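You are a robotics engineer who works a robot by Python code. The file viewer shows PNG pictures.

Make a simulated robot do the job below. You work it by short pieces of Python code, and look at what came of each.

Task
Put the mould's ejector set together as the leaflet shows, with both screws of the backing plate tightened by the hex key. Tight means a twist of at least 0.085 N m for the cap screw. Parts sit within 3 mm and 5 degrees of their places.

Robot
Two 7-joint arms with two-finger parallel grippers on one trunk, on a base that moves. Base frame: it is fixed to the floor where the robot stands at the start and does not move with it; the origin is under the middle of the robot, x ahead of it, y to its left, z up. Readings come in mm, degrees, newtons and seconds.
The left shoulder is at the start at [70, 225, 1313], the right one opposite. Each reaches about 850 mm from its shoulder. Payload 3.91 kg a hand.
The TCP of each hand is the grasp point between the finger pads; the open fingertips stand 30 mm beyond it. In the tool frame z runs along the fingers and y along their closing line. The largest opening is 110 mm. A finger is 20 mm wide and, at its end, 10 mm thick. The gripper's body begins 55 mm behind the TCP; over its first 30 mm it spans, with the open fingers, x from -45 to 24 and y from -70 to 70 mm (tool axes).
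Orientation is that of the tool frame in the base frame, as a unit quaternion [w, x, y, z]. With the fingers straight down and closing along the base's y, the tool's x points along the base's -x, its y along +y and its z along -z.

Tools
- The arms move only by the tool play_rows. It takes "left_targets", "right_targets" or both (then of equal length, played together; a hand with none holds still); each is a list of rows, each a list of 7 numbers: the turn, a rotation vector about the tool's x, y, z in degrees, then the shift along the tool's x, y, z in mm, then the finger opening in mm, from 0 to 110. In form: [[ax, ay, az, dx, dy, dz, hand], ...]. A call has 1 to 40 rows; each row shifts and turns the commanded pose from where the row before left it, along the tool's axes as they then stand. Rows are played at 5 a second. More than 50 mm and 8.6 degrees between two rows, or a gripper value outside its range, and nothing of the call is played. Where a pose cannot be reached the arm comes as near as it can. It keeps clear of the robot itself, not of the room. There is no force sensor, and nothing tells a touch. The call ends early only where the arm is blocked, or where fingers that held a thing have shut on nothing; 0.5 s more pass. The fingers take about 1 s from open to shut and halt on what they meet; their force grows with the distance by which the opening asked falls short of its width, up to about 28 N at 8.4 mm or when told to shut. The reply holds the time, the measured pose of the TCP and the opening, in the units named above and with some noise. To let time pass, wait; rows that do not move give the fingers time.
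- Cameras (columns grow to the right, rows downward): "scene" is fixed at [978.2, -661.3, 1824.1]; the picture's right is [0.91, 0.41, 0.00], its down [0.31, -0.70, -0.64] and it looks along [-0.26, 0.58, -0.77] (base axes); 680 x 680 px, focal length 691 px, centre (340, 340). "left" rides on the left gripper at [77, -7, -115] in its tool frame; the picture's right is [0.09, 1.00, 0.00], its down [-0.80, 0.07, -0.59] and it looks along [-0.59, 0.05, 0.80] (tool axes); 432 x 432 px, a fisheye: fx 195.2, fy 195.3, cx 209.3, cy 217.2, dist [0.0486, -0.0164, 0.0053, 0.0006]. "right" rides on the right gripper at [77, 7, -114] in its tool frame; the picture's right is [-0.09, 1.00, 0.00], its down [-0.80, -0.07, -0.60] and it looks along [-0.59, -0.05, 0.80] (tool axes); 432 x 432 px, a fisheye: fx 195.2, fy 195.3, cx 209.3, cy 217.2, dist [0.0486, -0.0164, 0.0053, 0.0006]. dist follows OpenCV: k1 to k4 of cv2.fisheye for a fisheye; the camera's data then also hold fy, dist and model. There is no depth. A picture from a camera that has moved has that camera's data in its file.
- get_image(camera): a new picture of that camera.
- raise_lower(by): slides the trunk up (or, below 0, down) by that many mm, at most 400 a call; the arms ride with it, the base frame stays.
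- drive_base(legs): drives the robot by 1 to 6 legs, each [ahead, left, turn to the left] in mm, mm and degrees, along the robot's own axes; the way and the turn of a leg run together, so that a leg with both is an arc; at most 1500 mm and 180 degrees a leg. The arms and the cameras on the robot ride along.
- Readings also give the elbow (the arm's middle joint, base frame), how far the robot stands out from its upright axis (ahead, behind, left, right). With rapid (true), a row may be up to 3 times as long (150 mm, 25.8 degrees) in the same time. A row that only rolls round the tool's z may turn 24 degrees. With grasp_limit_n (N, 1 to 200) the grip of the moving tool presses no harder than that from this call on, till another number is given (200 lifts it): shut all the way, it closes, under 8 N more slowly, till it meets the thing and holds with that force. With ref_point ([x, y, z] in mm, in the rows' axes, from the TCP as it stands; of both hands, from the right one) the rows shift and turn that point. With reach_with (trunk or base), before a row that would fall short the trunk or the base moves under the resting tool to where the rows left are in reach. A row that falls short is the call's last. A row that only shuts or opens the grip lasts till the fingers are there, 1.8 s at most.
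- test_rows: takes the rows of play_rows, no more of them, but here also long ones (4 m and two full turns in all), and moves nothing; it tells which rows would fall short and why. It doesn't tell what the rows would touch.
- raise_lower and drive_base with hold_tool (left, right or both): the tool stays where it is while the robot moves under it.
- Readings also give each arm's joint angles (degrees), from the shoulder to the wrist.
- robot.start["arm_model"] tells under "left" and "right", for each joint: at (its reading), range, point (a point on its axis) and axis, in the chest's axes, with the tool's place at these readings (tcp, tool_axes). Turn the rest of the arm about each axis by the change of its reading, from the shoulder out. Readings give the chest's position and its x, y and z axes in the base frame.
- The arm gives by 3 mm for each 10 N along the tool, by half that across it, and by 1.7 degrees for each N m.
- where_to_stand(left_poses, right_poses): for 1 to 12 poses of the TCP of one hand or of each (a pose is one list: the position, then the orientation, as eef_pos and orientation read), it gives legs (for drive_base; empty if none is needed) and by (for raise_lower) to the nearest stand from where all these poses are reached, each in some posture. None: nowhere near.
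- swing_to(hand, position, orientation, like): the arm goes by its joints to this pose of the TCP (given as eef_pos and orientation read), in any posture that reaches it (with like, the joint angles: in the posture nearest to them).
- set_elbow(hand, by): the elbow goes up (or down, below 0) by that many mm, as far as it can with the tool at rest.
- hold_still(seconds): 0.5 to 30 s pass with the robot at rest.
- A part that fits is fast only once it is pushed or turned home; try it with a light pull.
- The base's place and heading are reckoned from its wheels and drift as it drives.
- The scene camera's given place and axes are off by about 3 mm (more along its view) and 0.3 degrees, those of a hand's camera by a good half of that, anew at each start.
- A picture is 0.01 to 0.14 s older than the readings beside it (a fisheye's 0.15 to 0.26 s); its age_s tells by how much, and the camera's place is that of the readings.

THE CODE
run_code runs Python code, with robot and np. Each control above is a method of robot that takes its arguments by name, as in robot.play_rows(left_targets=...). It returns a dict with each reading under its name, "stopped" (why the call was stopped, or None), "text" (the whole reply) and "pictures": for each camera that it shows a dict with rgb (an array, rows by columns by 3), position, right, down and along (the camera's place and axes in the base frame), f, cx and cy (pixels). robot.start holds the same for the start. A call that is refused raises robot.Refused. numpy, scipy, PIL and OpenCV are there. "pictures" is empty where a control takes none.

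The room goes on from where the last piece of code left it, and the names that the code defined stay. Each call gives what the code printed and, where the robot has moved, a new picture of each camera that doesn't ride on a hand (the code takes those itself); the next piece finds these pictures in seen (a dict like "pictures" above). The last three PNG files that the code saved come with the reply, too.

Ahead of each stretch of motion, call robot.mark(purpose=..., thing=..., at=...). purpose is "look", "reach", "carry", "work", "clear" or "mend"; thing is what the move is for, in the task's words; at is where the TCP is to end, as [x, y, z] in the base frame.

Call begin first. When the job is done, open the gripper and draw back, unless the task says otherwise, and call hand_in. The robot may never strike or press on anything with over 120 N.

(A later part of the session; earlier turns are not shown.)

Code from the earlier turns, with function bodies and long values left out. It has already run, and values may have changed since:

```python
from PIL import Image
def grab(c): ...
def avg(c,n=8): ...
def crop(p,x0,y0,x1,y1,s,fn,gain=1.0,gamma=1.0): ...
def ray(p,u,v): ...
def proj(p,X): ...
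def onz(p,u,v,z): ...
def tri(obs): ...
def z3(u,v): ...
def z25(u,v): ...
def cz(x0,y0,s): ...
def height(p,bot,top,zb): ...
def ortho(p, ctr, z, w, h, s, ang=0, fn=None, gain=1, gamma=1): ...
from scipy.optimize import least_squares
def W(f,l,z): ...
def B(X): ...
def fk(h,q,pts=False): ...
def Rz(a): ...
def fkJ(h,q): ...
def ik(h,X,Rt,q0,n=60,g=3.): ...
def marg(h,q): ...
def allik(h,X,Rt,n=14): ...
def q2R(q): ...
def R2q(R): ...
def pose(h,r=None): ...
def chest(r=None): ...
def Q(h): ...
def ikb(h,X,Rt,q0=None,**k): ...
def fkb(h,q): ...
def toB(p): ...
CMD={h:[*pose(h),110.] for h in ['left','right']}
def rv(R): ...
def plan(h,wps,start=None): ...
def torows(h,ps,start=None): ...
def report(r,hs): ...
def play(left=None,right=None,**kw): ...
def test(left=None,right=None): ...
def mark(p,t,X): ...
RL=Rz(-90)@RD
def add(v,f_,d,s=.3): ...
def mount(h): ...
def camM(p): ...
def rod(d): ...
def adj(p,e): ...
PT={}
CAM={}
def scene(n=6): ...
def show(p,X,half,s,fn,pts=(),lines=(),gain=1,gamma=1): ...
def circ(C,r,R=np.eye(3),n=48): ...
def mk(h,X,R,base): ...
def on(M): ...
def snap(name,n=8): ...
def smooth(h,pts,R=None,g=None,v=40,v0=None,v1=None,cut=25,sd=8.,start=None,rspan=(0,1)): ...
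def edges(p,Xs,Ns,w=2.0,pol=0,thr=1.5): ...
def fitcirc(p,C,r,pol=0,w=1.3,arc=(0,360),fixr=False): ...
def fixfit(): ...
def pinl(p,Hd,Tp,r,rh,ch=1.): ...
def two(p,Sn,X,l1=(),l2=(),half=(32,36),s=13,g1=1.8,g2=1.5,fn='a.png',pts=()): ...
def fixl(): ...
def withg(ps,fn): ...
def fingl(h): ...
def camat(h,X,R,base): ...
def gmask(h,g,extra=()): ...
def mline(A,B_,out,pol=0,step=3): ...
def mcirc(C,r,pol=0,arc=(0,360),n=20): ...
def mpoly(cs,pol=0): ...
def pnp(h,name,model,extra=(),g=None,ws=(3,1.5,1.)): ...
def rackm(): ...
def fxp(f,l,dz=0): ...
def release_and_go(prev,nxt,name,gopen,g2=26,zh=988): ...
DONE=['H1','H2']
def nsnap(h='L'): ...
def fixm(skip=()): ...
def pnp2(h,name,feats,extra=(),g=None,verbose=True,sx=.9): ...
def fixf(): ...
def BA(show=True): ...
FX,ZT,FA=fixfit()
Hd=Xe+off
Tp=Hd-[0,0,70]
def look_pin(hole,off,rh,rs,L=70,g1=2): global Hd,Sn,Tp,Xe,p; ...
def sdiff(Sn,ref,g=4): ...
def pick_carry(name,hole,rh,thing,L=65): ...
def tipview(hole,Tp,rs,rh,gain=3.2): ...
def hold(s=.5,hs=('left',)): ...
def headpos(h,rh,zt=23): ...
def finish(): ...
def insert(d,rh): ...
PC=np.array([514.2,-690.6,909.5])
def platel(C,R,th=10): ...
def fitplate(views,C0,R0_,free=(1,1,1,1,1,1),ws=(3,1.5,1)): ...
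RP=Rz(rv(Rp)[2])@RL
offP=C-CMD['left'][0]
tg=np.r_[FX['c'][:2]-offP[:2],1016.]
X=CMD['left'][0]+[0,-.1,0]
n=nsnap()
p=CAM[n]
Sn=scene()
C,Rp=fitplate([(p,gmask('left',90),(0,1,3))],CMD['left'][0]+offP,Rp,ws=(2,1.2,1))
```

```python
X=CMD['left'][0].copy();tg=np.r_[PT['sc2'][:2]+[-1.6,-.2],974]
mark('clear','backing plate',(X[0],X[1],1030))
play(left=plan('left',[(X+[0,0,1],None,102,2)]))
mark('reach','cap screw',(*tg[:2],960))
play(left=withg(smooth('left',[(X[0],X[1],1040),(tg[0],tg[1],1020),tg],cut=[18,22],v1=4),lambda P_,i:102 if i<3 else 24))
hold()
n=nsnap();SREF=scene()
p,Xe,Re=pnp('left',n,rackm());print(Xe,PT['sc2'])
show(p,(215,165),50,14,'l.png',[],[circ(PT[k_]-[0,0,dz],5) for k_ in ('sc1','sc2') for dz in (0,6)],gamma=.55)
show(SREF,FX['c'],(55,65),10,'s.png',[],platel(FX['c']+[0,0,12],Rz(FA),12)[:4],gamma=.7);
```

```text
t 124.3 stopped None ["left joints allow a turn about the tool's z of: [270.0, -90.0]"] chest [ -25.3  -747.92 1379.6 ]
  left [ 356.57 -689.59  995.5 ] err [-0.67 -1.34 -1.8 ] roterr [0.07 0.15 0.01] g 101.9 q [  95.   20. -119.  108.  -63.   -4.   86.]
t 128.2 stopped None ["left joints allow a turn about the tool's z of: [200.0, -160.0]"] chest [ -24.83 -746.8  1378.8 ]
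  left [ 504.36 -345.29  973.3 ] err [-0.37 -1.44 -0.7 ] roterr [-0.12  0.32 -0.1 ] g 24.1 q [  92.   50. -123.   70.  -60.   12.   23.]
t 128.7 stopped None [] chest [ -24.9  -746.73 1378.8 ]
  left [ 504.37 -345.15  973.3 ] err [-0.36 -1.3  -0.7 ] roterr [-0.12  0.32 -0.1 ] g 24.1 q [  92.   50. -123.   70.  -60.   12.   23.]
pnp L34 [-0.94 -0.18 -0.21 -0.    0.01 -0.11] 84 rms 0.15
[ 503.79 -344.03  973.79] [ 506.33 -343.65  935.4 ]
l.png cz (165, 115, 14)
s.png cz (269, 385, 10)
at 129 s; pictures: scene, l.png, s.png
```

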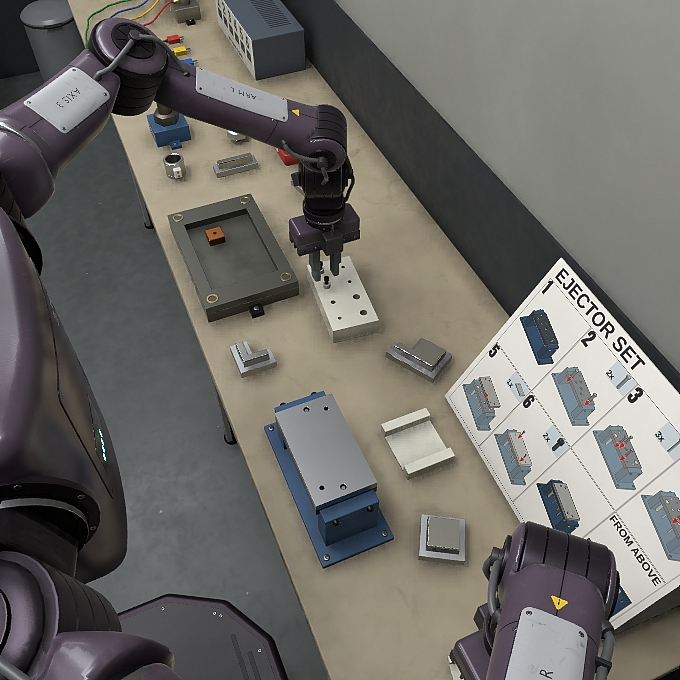

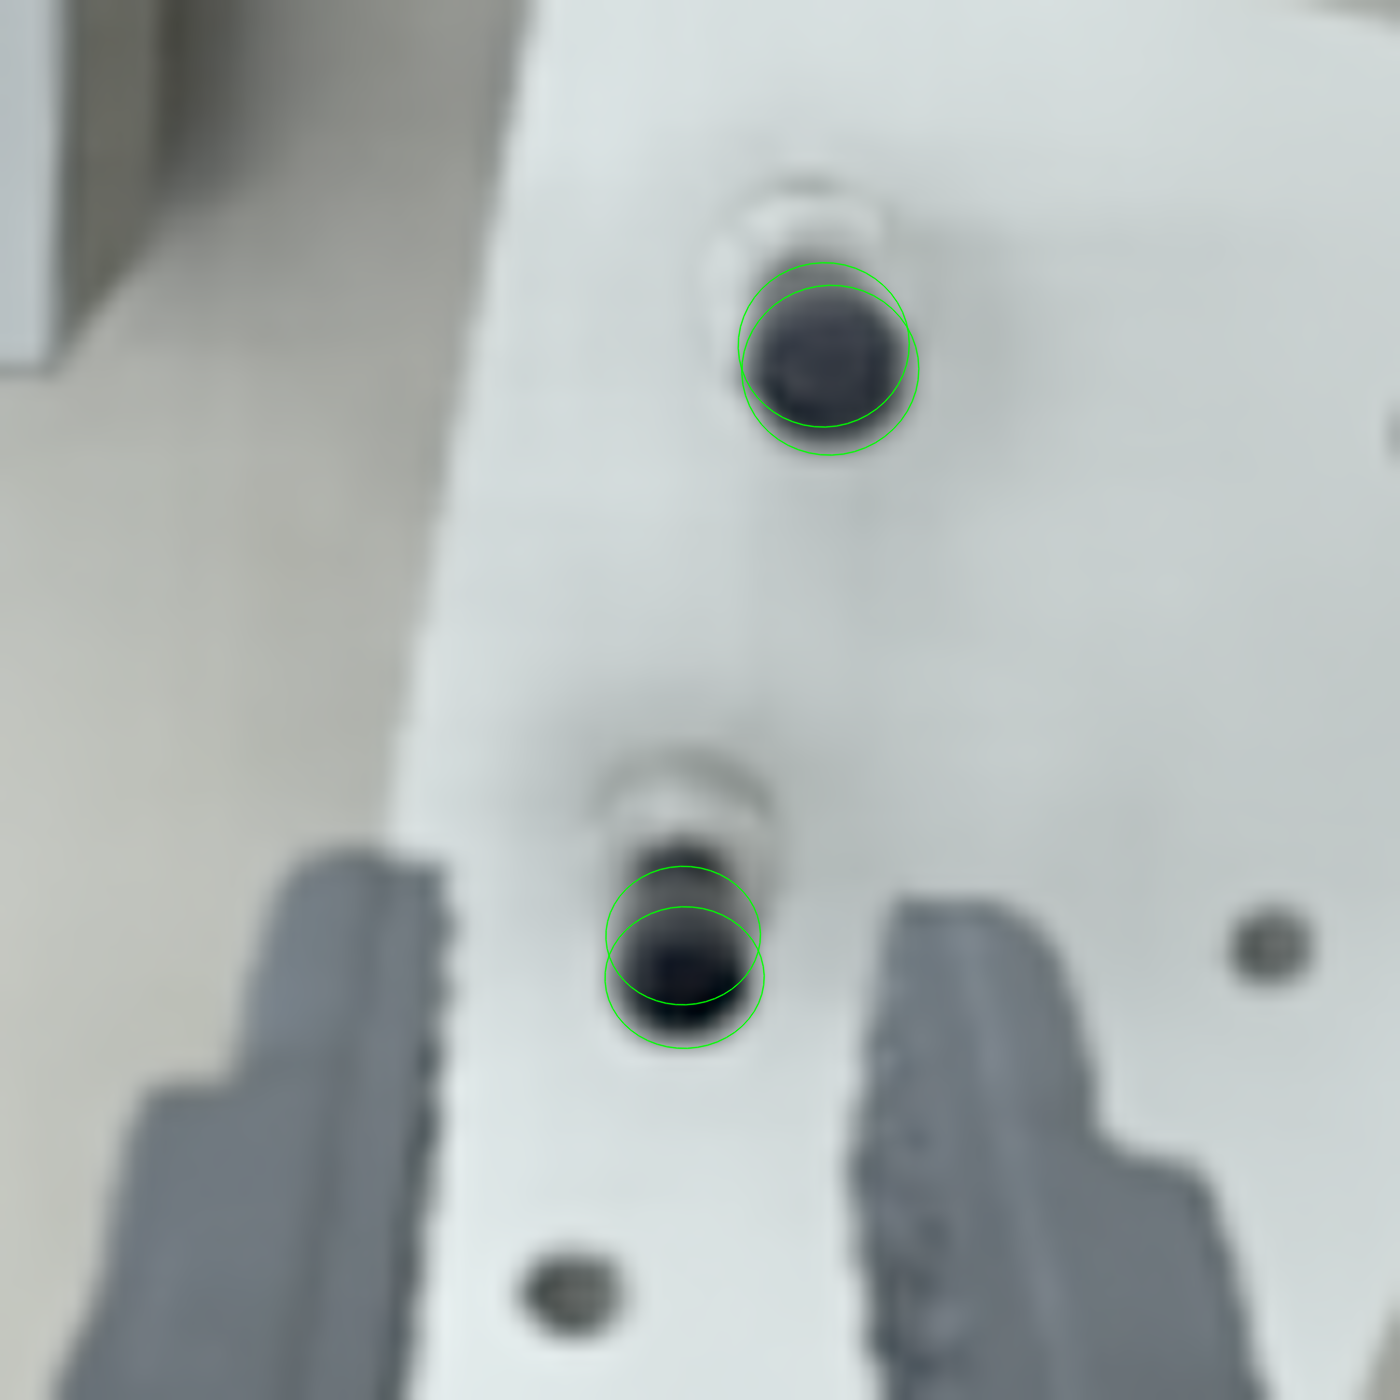

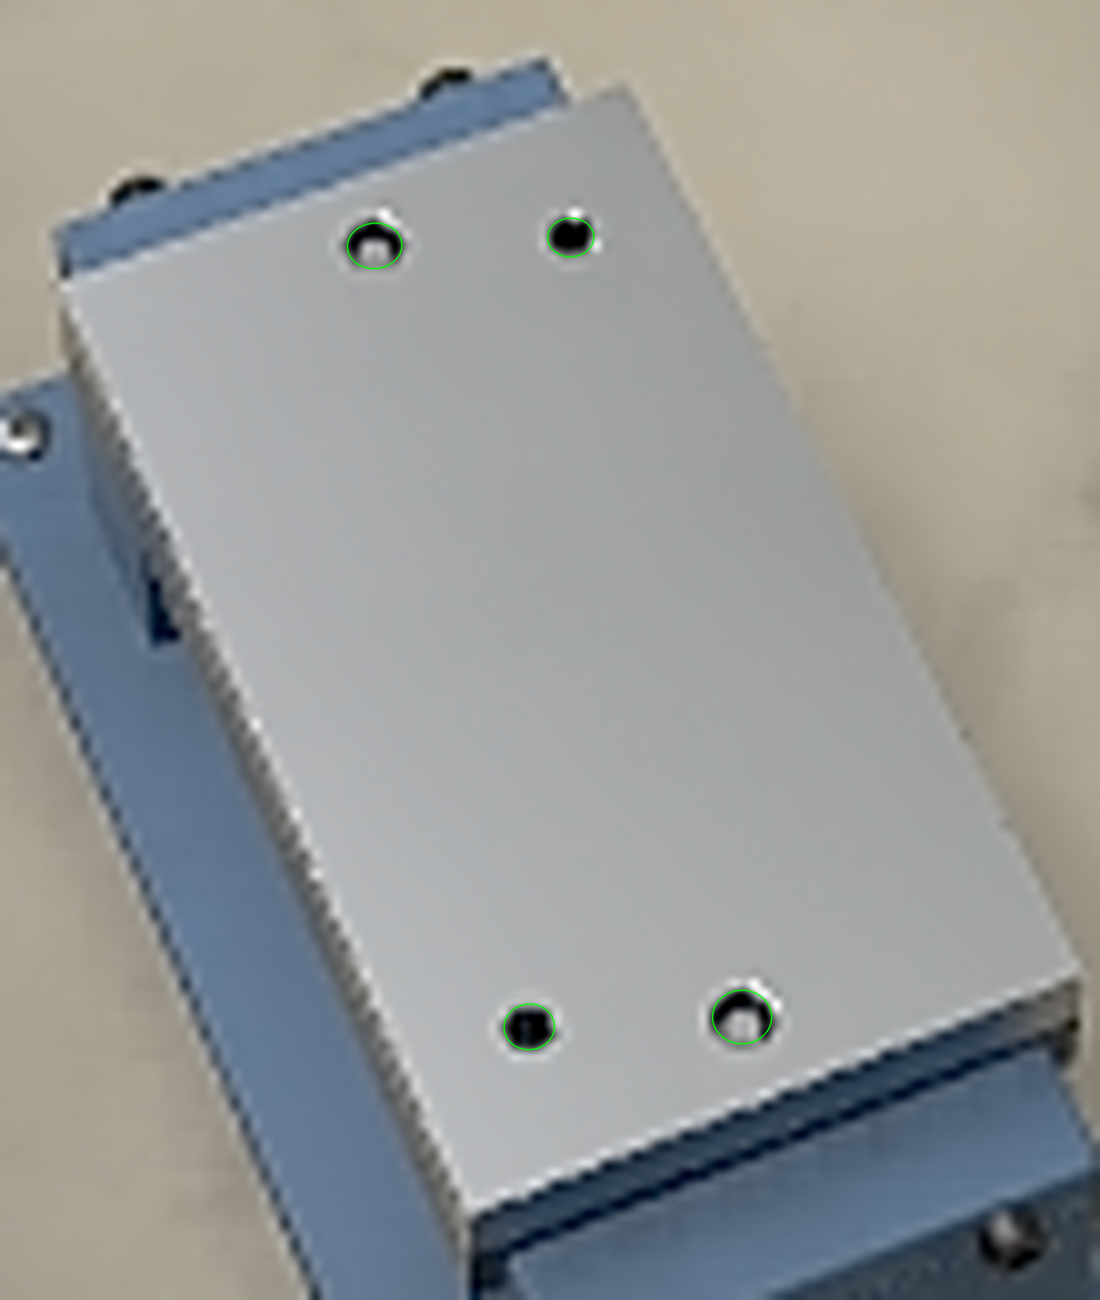

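```python
ZP=ZT+12;SH={k_:FX[k_]+[0,0,12] for k_ in ('s1','s2','d1','d2','c')}
def platem(): return mpoly([fxp(-45,80,12),fxp(45,80,12),fxp(45,-80,12),fxp(-45,-80,12)],0)+[mcirc(SH[k_],3.1,1) for k_ in ('s1','s2') if k_ not in DONE]
def pick_screw(name,hole,Xe):
    d=PT[name]-Xe-[.6,-.1,0];X=CMD['left'][0]+[d[0],d[1],0];print('corr',d)
    r=play(left=plan('left',[((X[0],X[1],960.3),RL,None,5),(None,None,0,1)]),grasp_limit_n=20)
    assert 7<r['left_grip_width']<11
    p,Xe,Re=pnp('left',nsnap(),rackm());off=PT[name]-Xe;print('in hand',off)
    show(p,(211,185),30,14,'c.png',[],[circ(PT[name],4.25)],gamma=.55)
    tg=np.r_[SH[hole][:2]-off[:2]-[0,.3],ZP+25-off[2]+3]
    mark('carry','cap screw',(*tg[:2],ZP+34))
    ps=plan('left',[((X[0],X[1],975),None,None,5)])
    play(left=ps+smooth('left',[(X[0],X[1],1050),(tg[0],tg[1],1055),tg],cut=[30,12],v0=10,v1=3,start=ps[-1]))
    hold();return off
def look_screw(hole,off,L=21):
    global p,Sn,Xe,Hd,Tp
    n=nsnap();Sn=scene()
    p,Xe,Re=pnp('left',n,platem(),[(-4,4,-4,4,20,52)],ws=(2,1.2,1))
    Hd=Xe+off;Tp=Hd-[0,0,L];print('tip-hole',Tp-SH[hole])
    ex=[circ(SH[hole],3.1)]
    two(p,Sn,Hd-[0,0,15],pinl(p,Hd,Tp,2.5,4.25,.4)+ex,pinl(Sn,Hd,Tp,2.5,4.25,.4)+ex,half=(14,20),s=30,g1=1.3,g2=1.3)
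    show(p,(215,150),100,5,'l.png',[],platel(SH['c'],Rz(FA))[:5],gamma=.7)
off=pick_screw('sc2','s2',Xe)
look_screw('s2',off)
```

```text
corr [  1.94   0.48 -38.39]
t 130.8 stopped None ["left joints allow a turn about the tool's z of: [200.0, -160.0]"] chest [ -24.76 -746.74 1378.8 ]
  left [ 508.05 -345.16  959.9 ] err [ 1.38 -1.79 -0.4 ] roterr [-0.15  0.06 -0.22] g 9.0 q [  90.   48. -123.   68.  -58.   12.   23.]
pnp L35 [ 0.08 -0.31 -0.17 -0.   -0.   -0.29] 90 rms 0.15
in hand [ -0.42   0.03 -24.73]
c.png cz (181, 155, 14)
t 135.4 stopped None ["left joints allow a turn about the tool's z of: [270.0, -80.0]"] chest [ -25.   -749.42 1375.9 ]
  left [ 331.39 -752.69 1030.4 ] err [ 0.34 -5.49  0.15] roterr [ 0.    0.   -0.22] g 9.0 q [  97.   11. -113.  109.  -67.   -0.   96.]
t 135.9 stopped None [] chest [ -24.85 -749.14 1375.9 ]
  left [ 331.  -750.2 1029.1] err [-0.06 -3.   -1.15] roterr [ 0.    0.   -0.22] g 9.0 q [  97.   11. -113.  109.  -67.   -0.   96.]
pnp L36 [ 0.48 -2.12 -2.77 -0.06  0.02 -0.21] 156 rms 0.16
tip-hole [ 0.48 -2.42  4.23]
l.png cz (115, 50, 5)
at 136 s; pictures: scene, c.png, a.png, l.png
```

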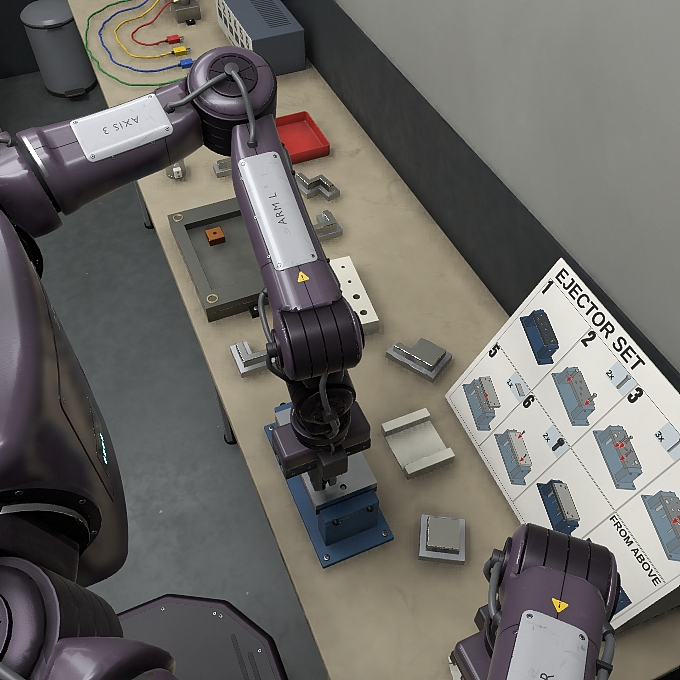

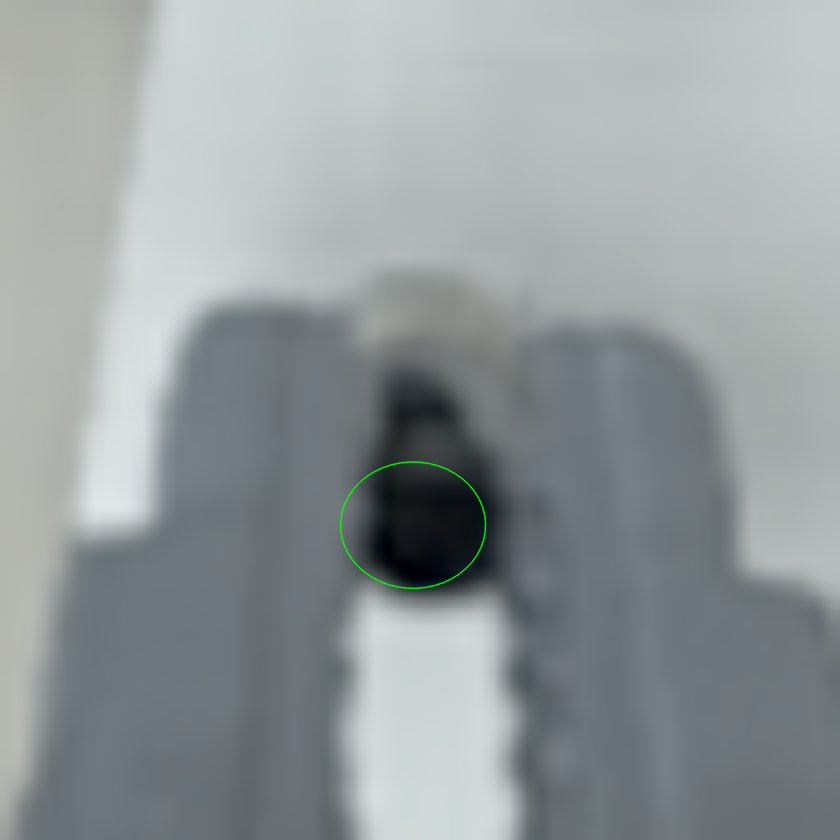

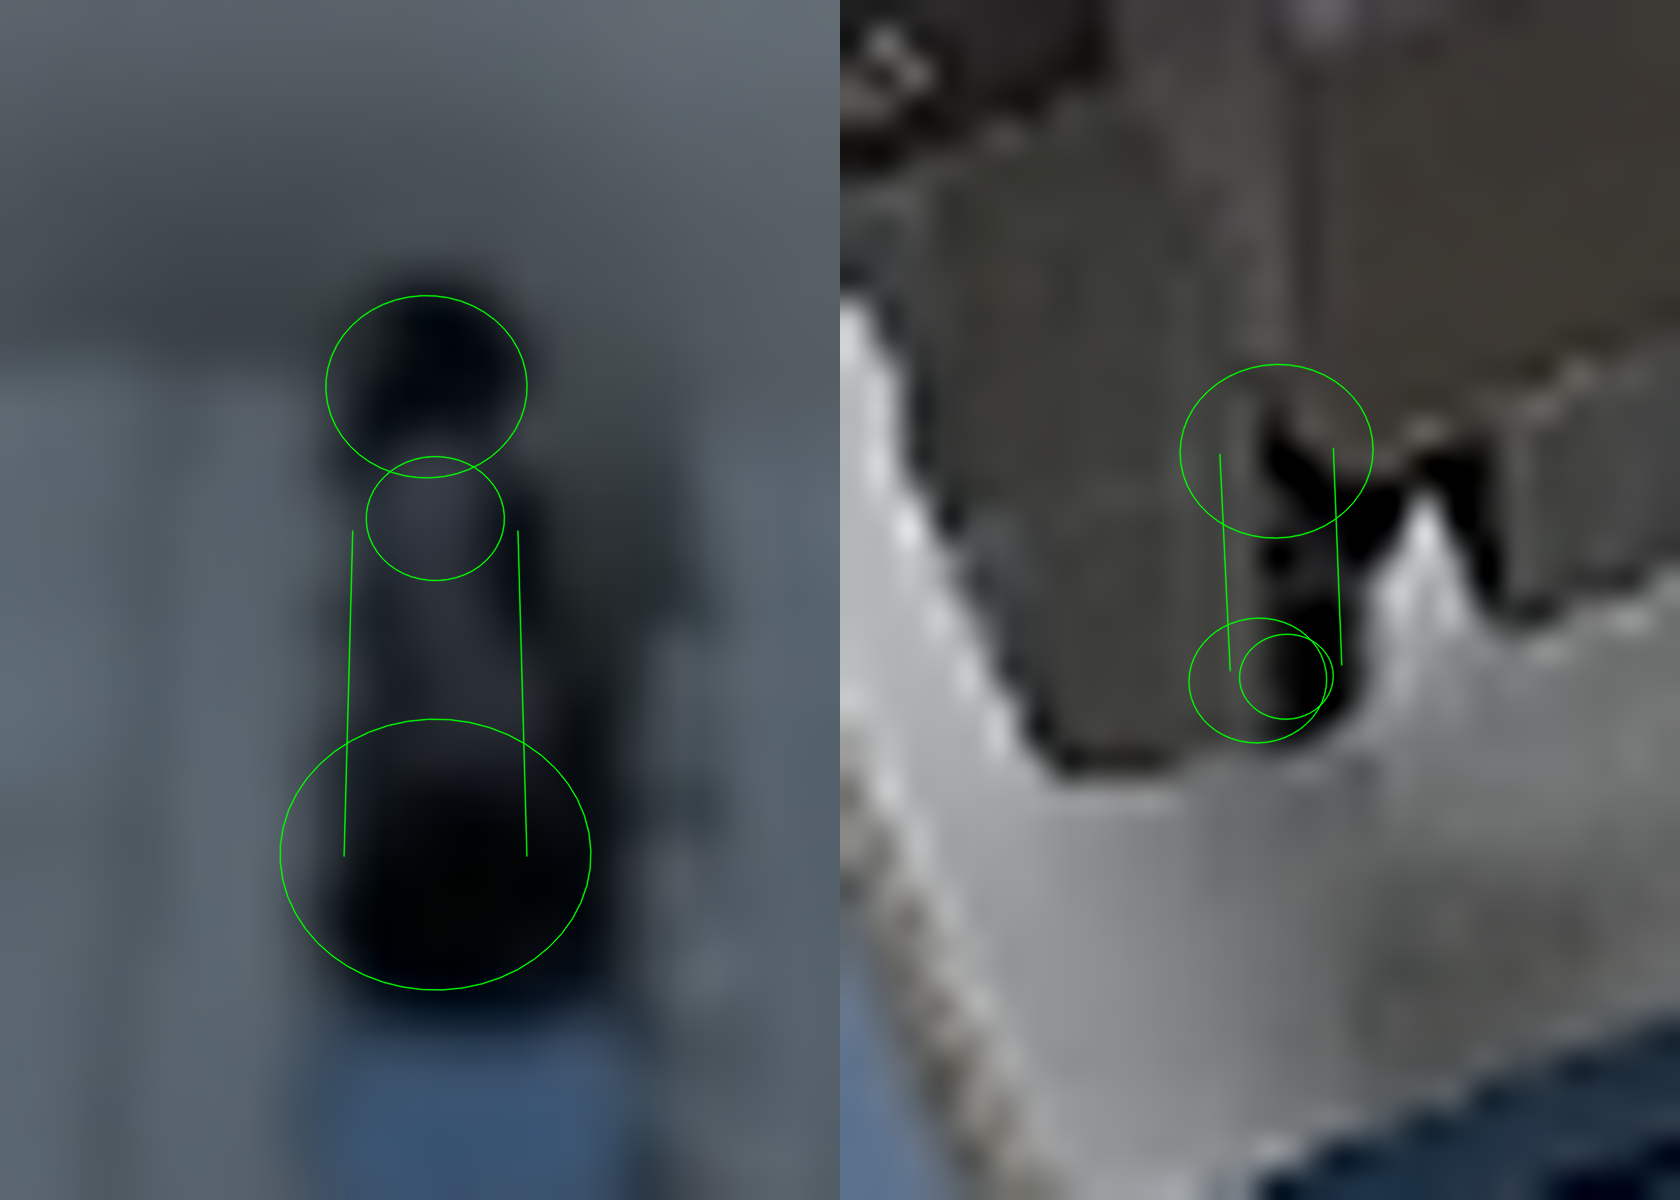

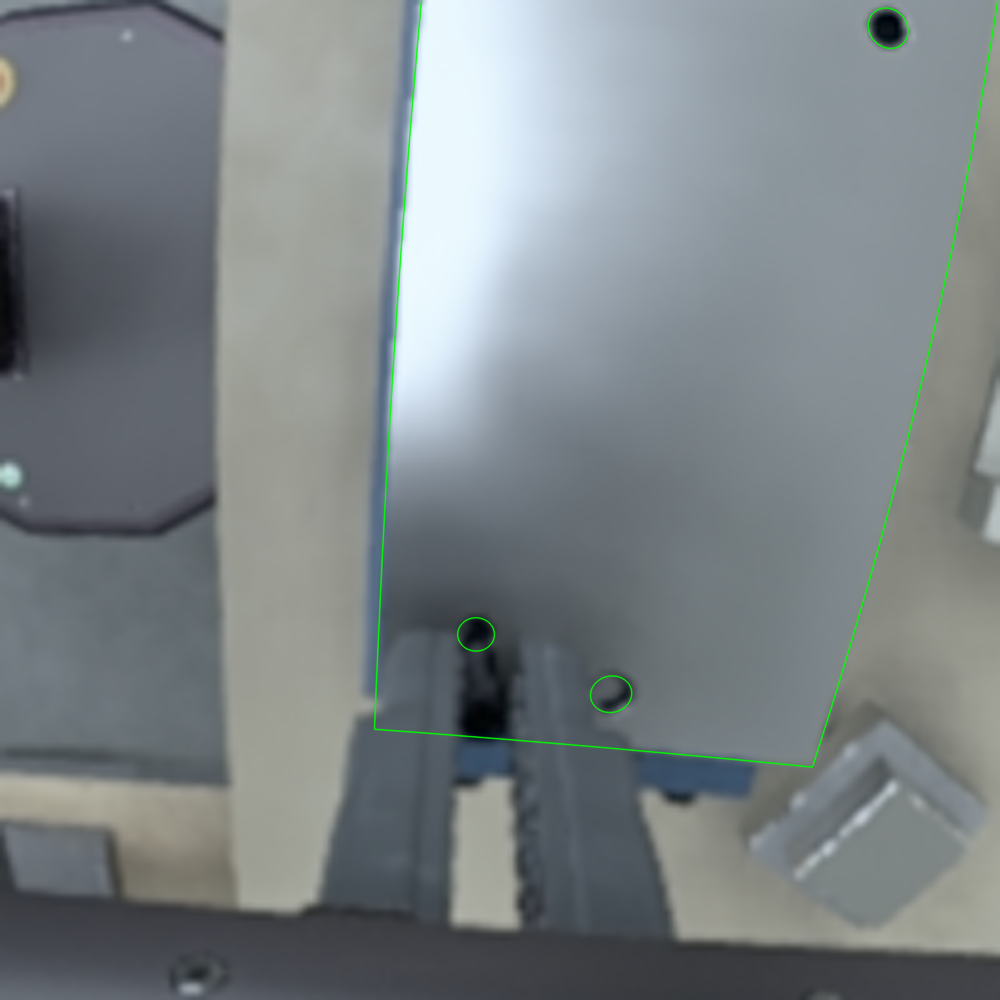

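```python
hold(.8)
off=np.array([.55,-.8,-24.7])
look_screw('s2',off,22)
Image.fromarray(np.hstack([show(p,Hd-[0,0,12],(12,20),30,None,gain=3,gamma=.7),show(Sn,Hd-[0,0,12],(12,20),30,None,gain=2,gamma=.7)])).save('b.png')
```

```text
t 136.7 stopped None [] chest [ -24.85 -749.14 1375.9 ]
  left [ 331.  -750.2 1029.1] err [-0.06 -3.   -1.15] roterr [ 0.    0.   -0.22] g 9.0 q [  97.   11. -113.  109.  -67.   -0.   96.]
pnp L37 [ 0.4  -2.29 -2.71 -0.05  0.01 -0.21] 155 rms 0.15
tip-hole [ 1.38 -3.42  3.32]
l.png cz (115, 50, 5)
at 137 s; pictures: scene, a.png, l.png, b.png
```

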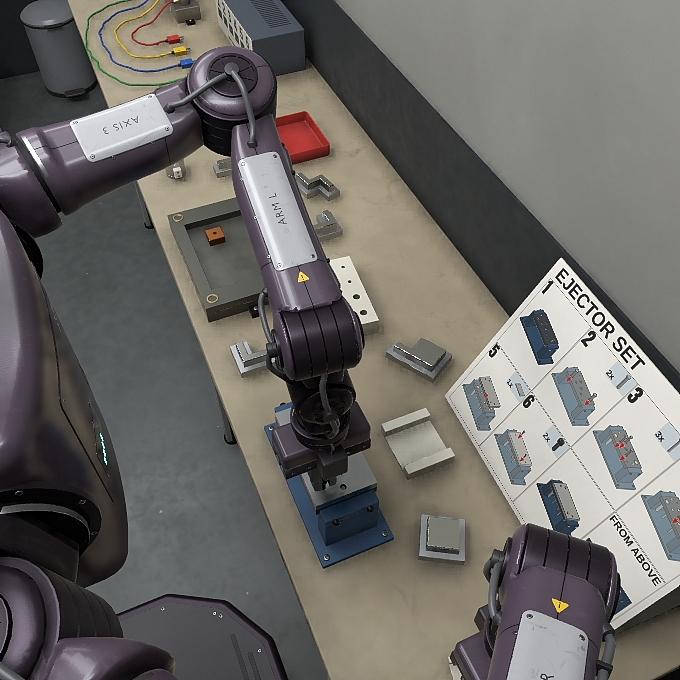

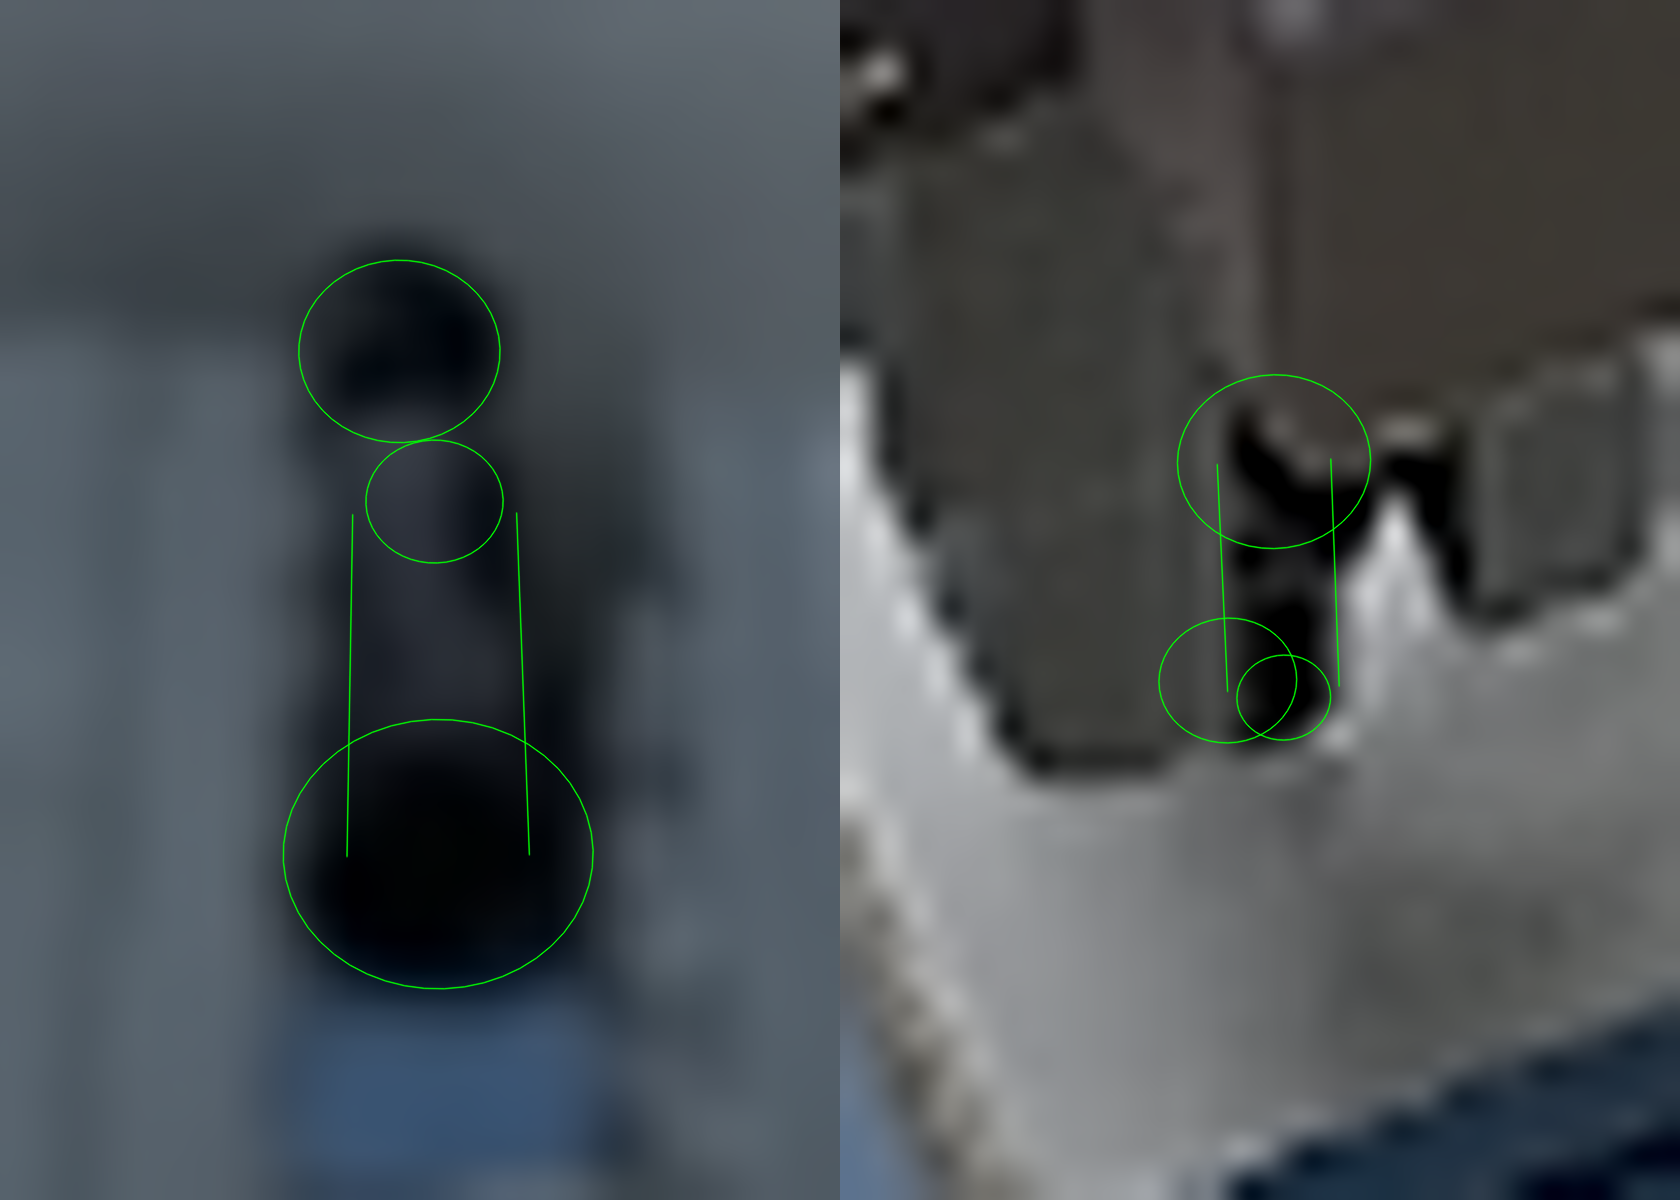

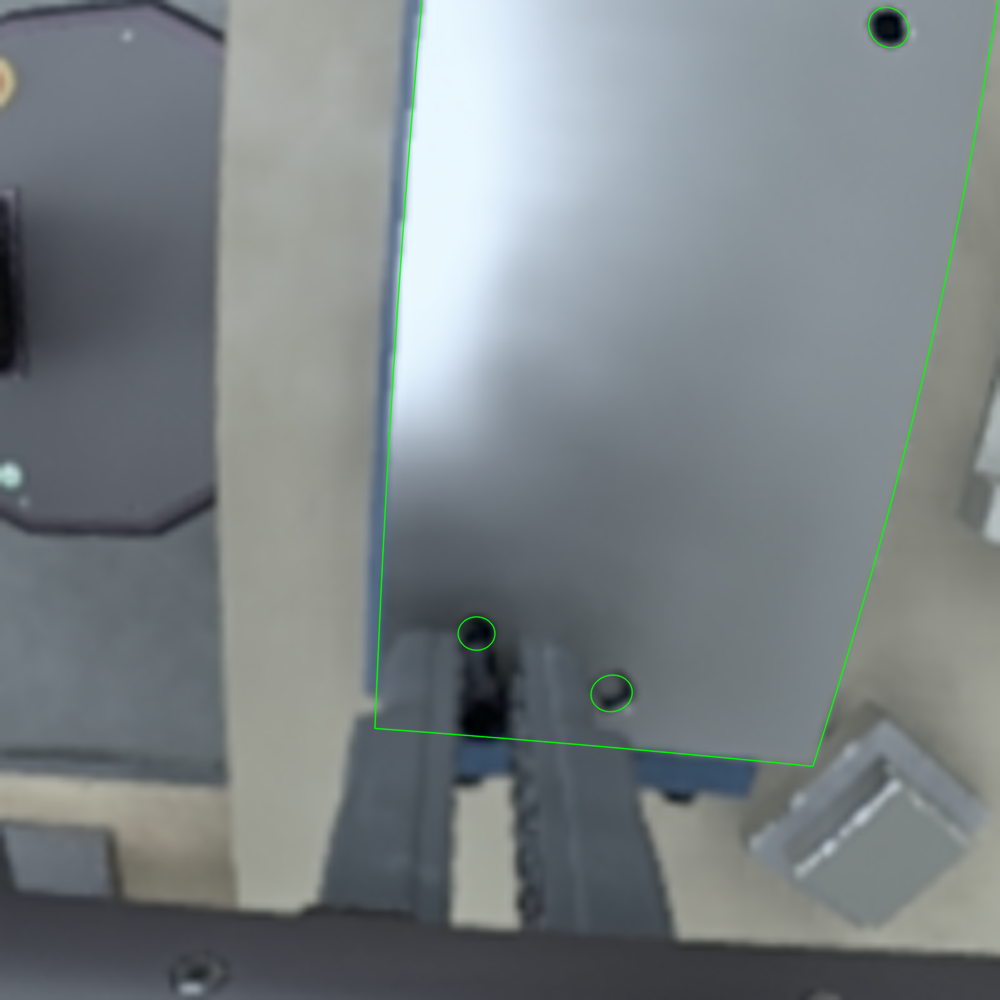

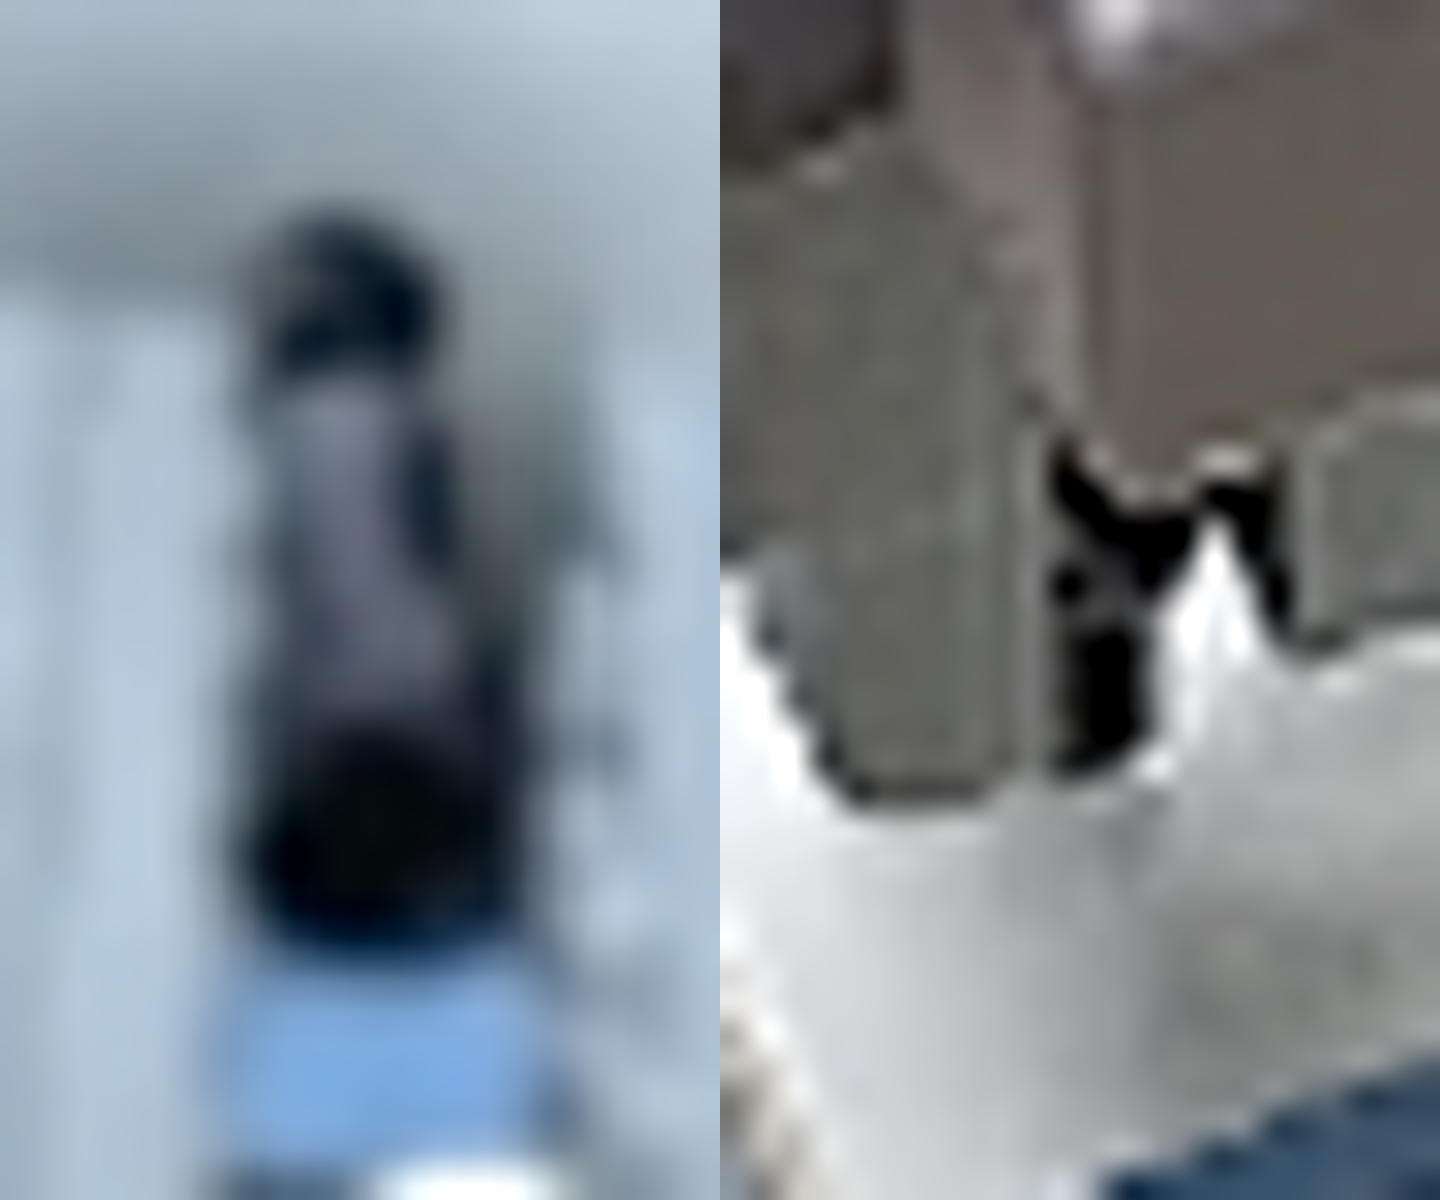

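```python
X=CMD['left'][0]+[-.85,3.0,0]
play(left=plan('left',[(X,None,None,1.6)]));hold()
look_screw('s2',off,23.3)
Image.fromarray(np.hstack([show(p,Hd-[0,0,12],(12,20),24,None,gain=3,gamma=.7),show(Sn,Hd-[0,0,12],(12,20),24,None,gain=2,gamma=.7)])).save('b.png')
```

```text
t 138.0 stopped None ["left joints allow a turn about the tool's z of: [270.0, -80.0]"] chest [ -24.85 -749.   1375.9 ]
  left [ 329.64 -745.19 1029.9 ] err [-0.56 -0.99 -0.35] roterr [ 0.    0.   -0.22] g 9.0 q [  97.   12. -113.  110.  -67.   -1.   96.]
t 138.5 stopped None [] chest [ -24.85 -749.14 1375.9 ]
  left [ 329.71 -745.26 1029.9 ] err [-0.5  -1.06 -0.35] roterr [ 0.    0.   -0.22] g 9.0 q [  97.   12. -113.  110.  -67.   -1.   96.]
pnp L38 [-0.09 -0.5  -2.48 -0.02  0.02 -0.2 ] 155 rms 0.17
tip-hole [0.03 1.37 2.25]
l.png cz (115, 50, 5)
at 139 s; pictures: scene, a.png, l.png, b.png
```

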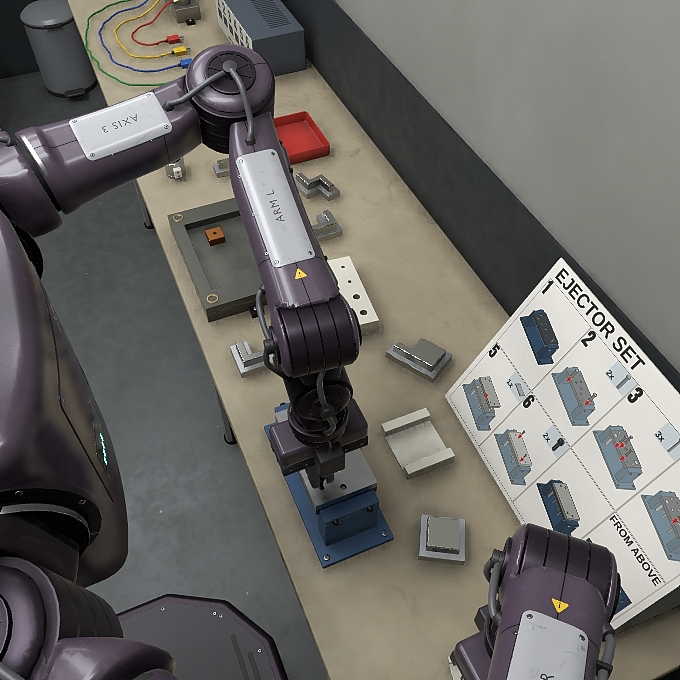

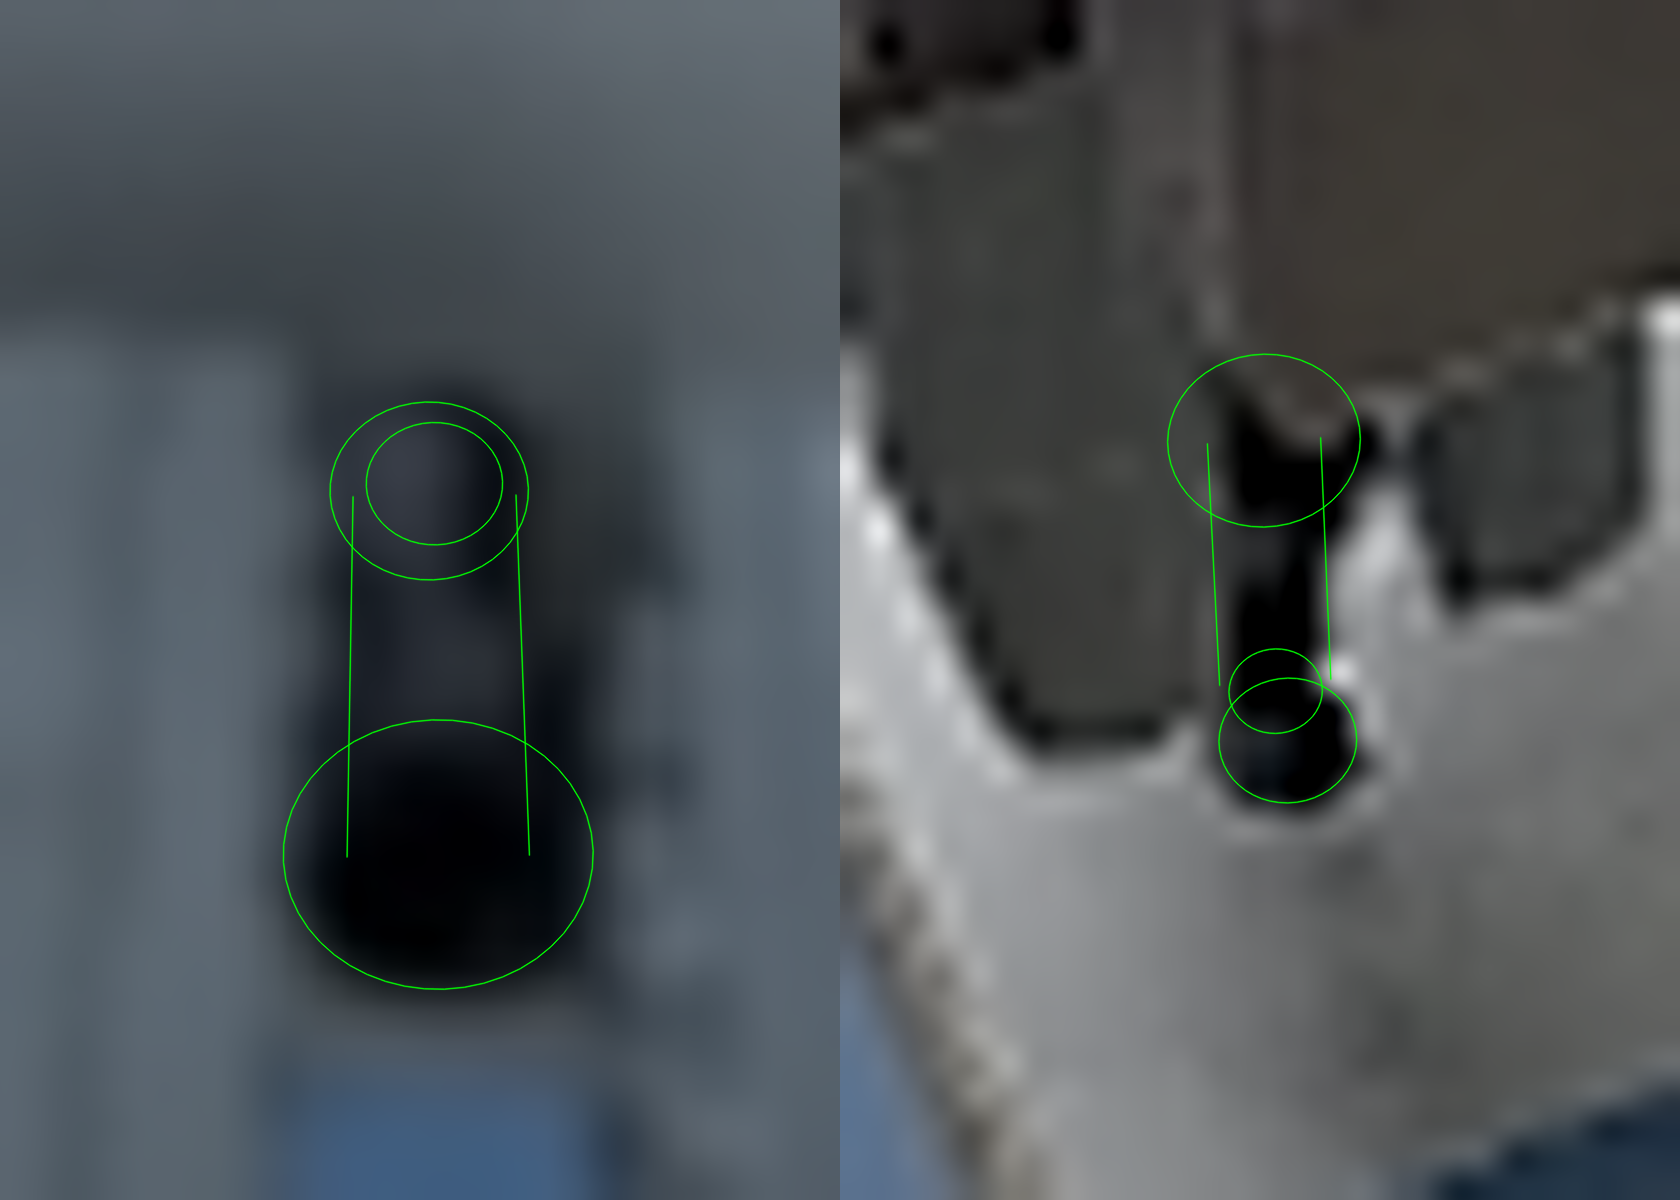

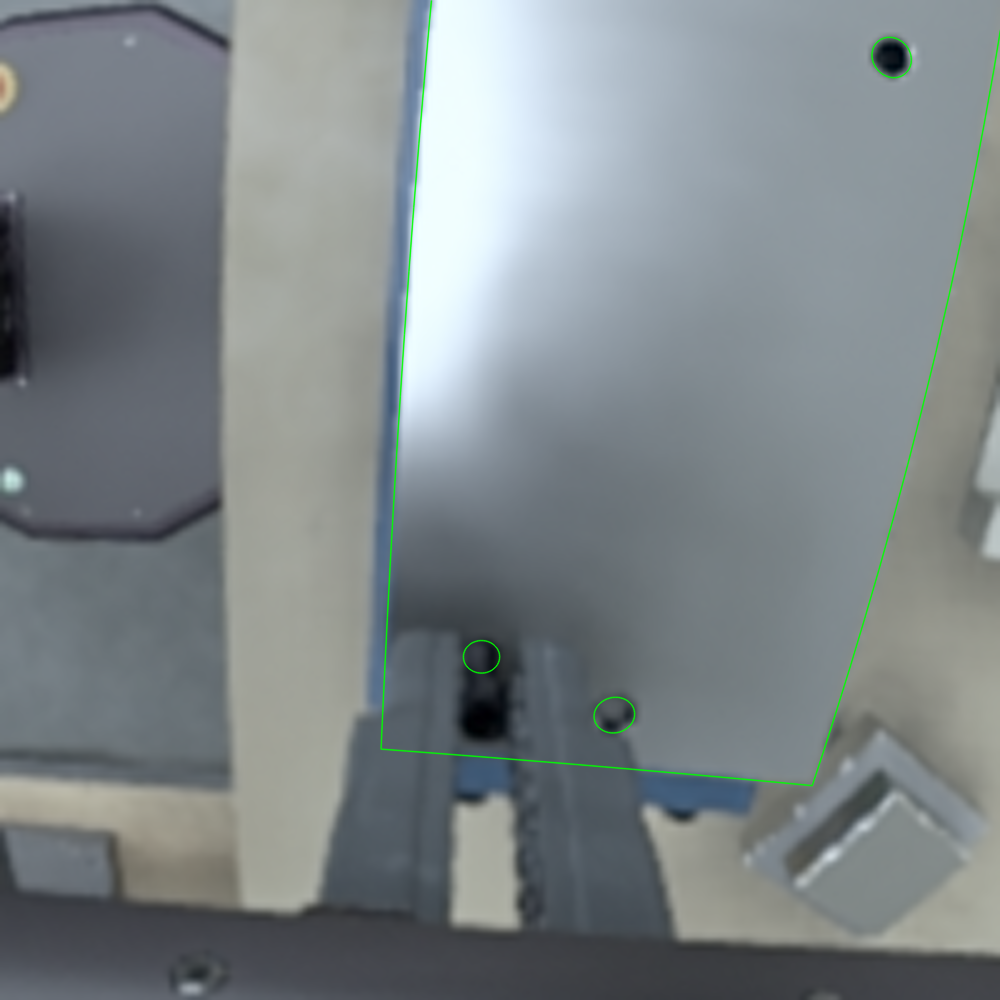

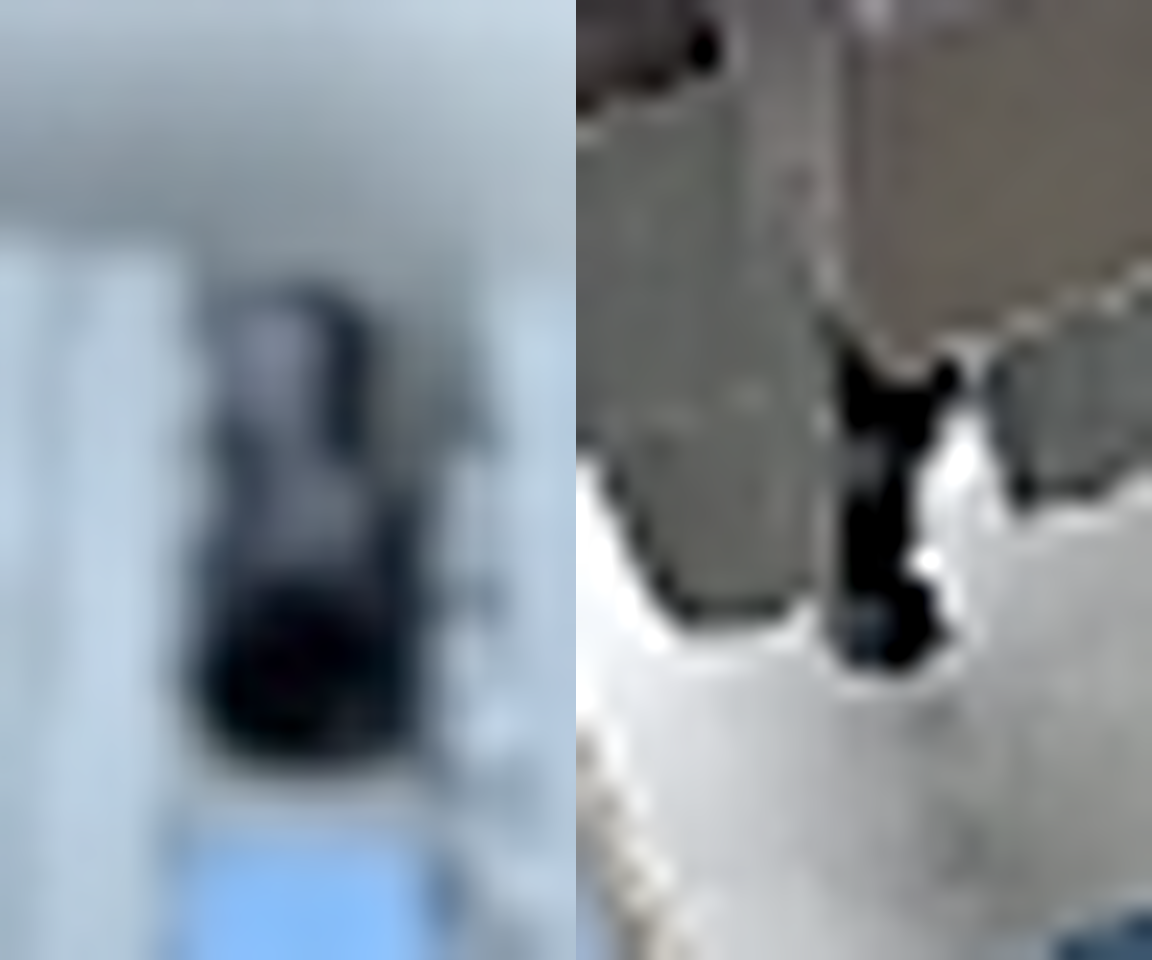

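```python
X=CMD['left'][0]+[.3,-1.5,0]
play(left=plan('left',[(X,None,None,1.6),(X-[0,0,16],None,None,2.3)]));hold()
look_screw('s2',off,23.3)
```

```text
t 140.4 stopped None ["left joints allow a turn about the tool's z of: [290.0, -80.0]"] chest [ -24.7 -749.  1375.9]
  left [ 329.98 -747.33 1013.5 ] err [-0.53 -1.62 -0.75] roterr [ 0.    0.   -0.22] g 8.6 q [  95.   11. -115.  108.  -66.   -2.   96.]
t 140.9 stopped None [] chest [ -24.91 -748.78 1375.9 ]
  left [ 329.98 -747.33 1013.5 ] err [-0.53 -1.62 -0.75] roterr [ 0.    0.   -0.22] g 8.6 q [  95.   11. -115.  108.  -66.   -2.   96.]
pnp L39 [-0.63  0.12 -2.51 -0.03  0.04 -0.18] 149 rms 0.29
tip-hole [ -0.2    0.5  -13.78]
l.png cz (115, 50, 5)
at 141 s; pictures: scene, a.png, l.png
```

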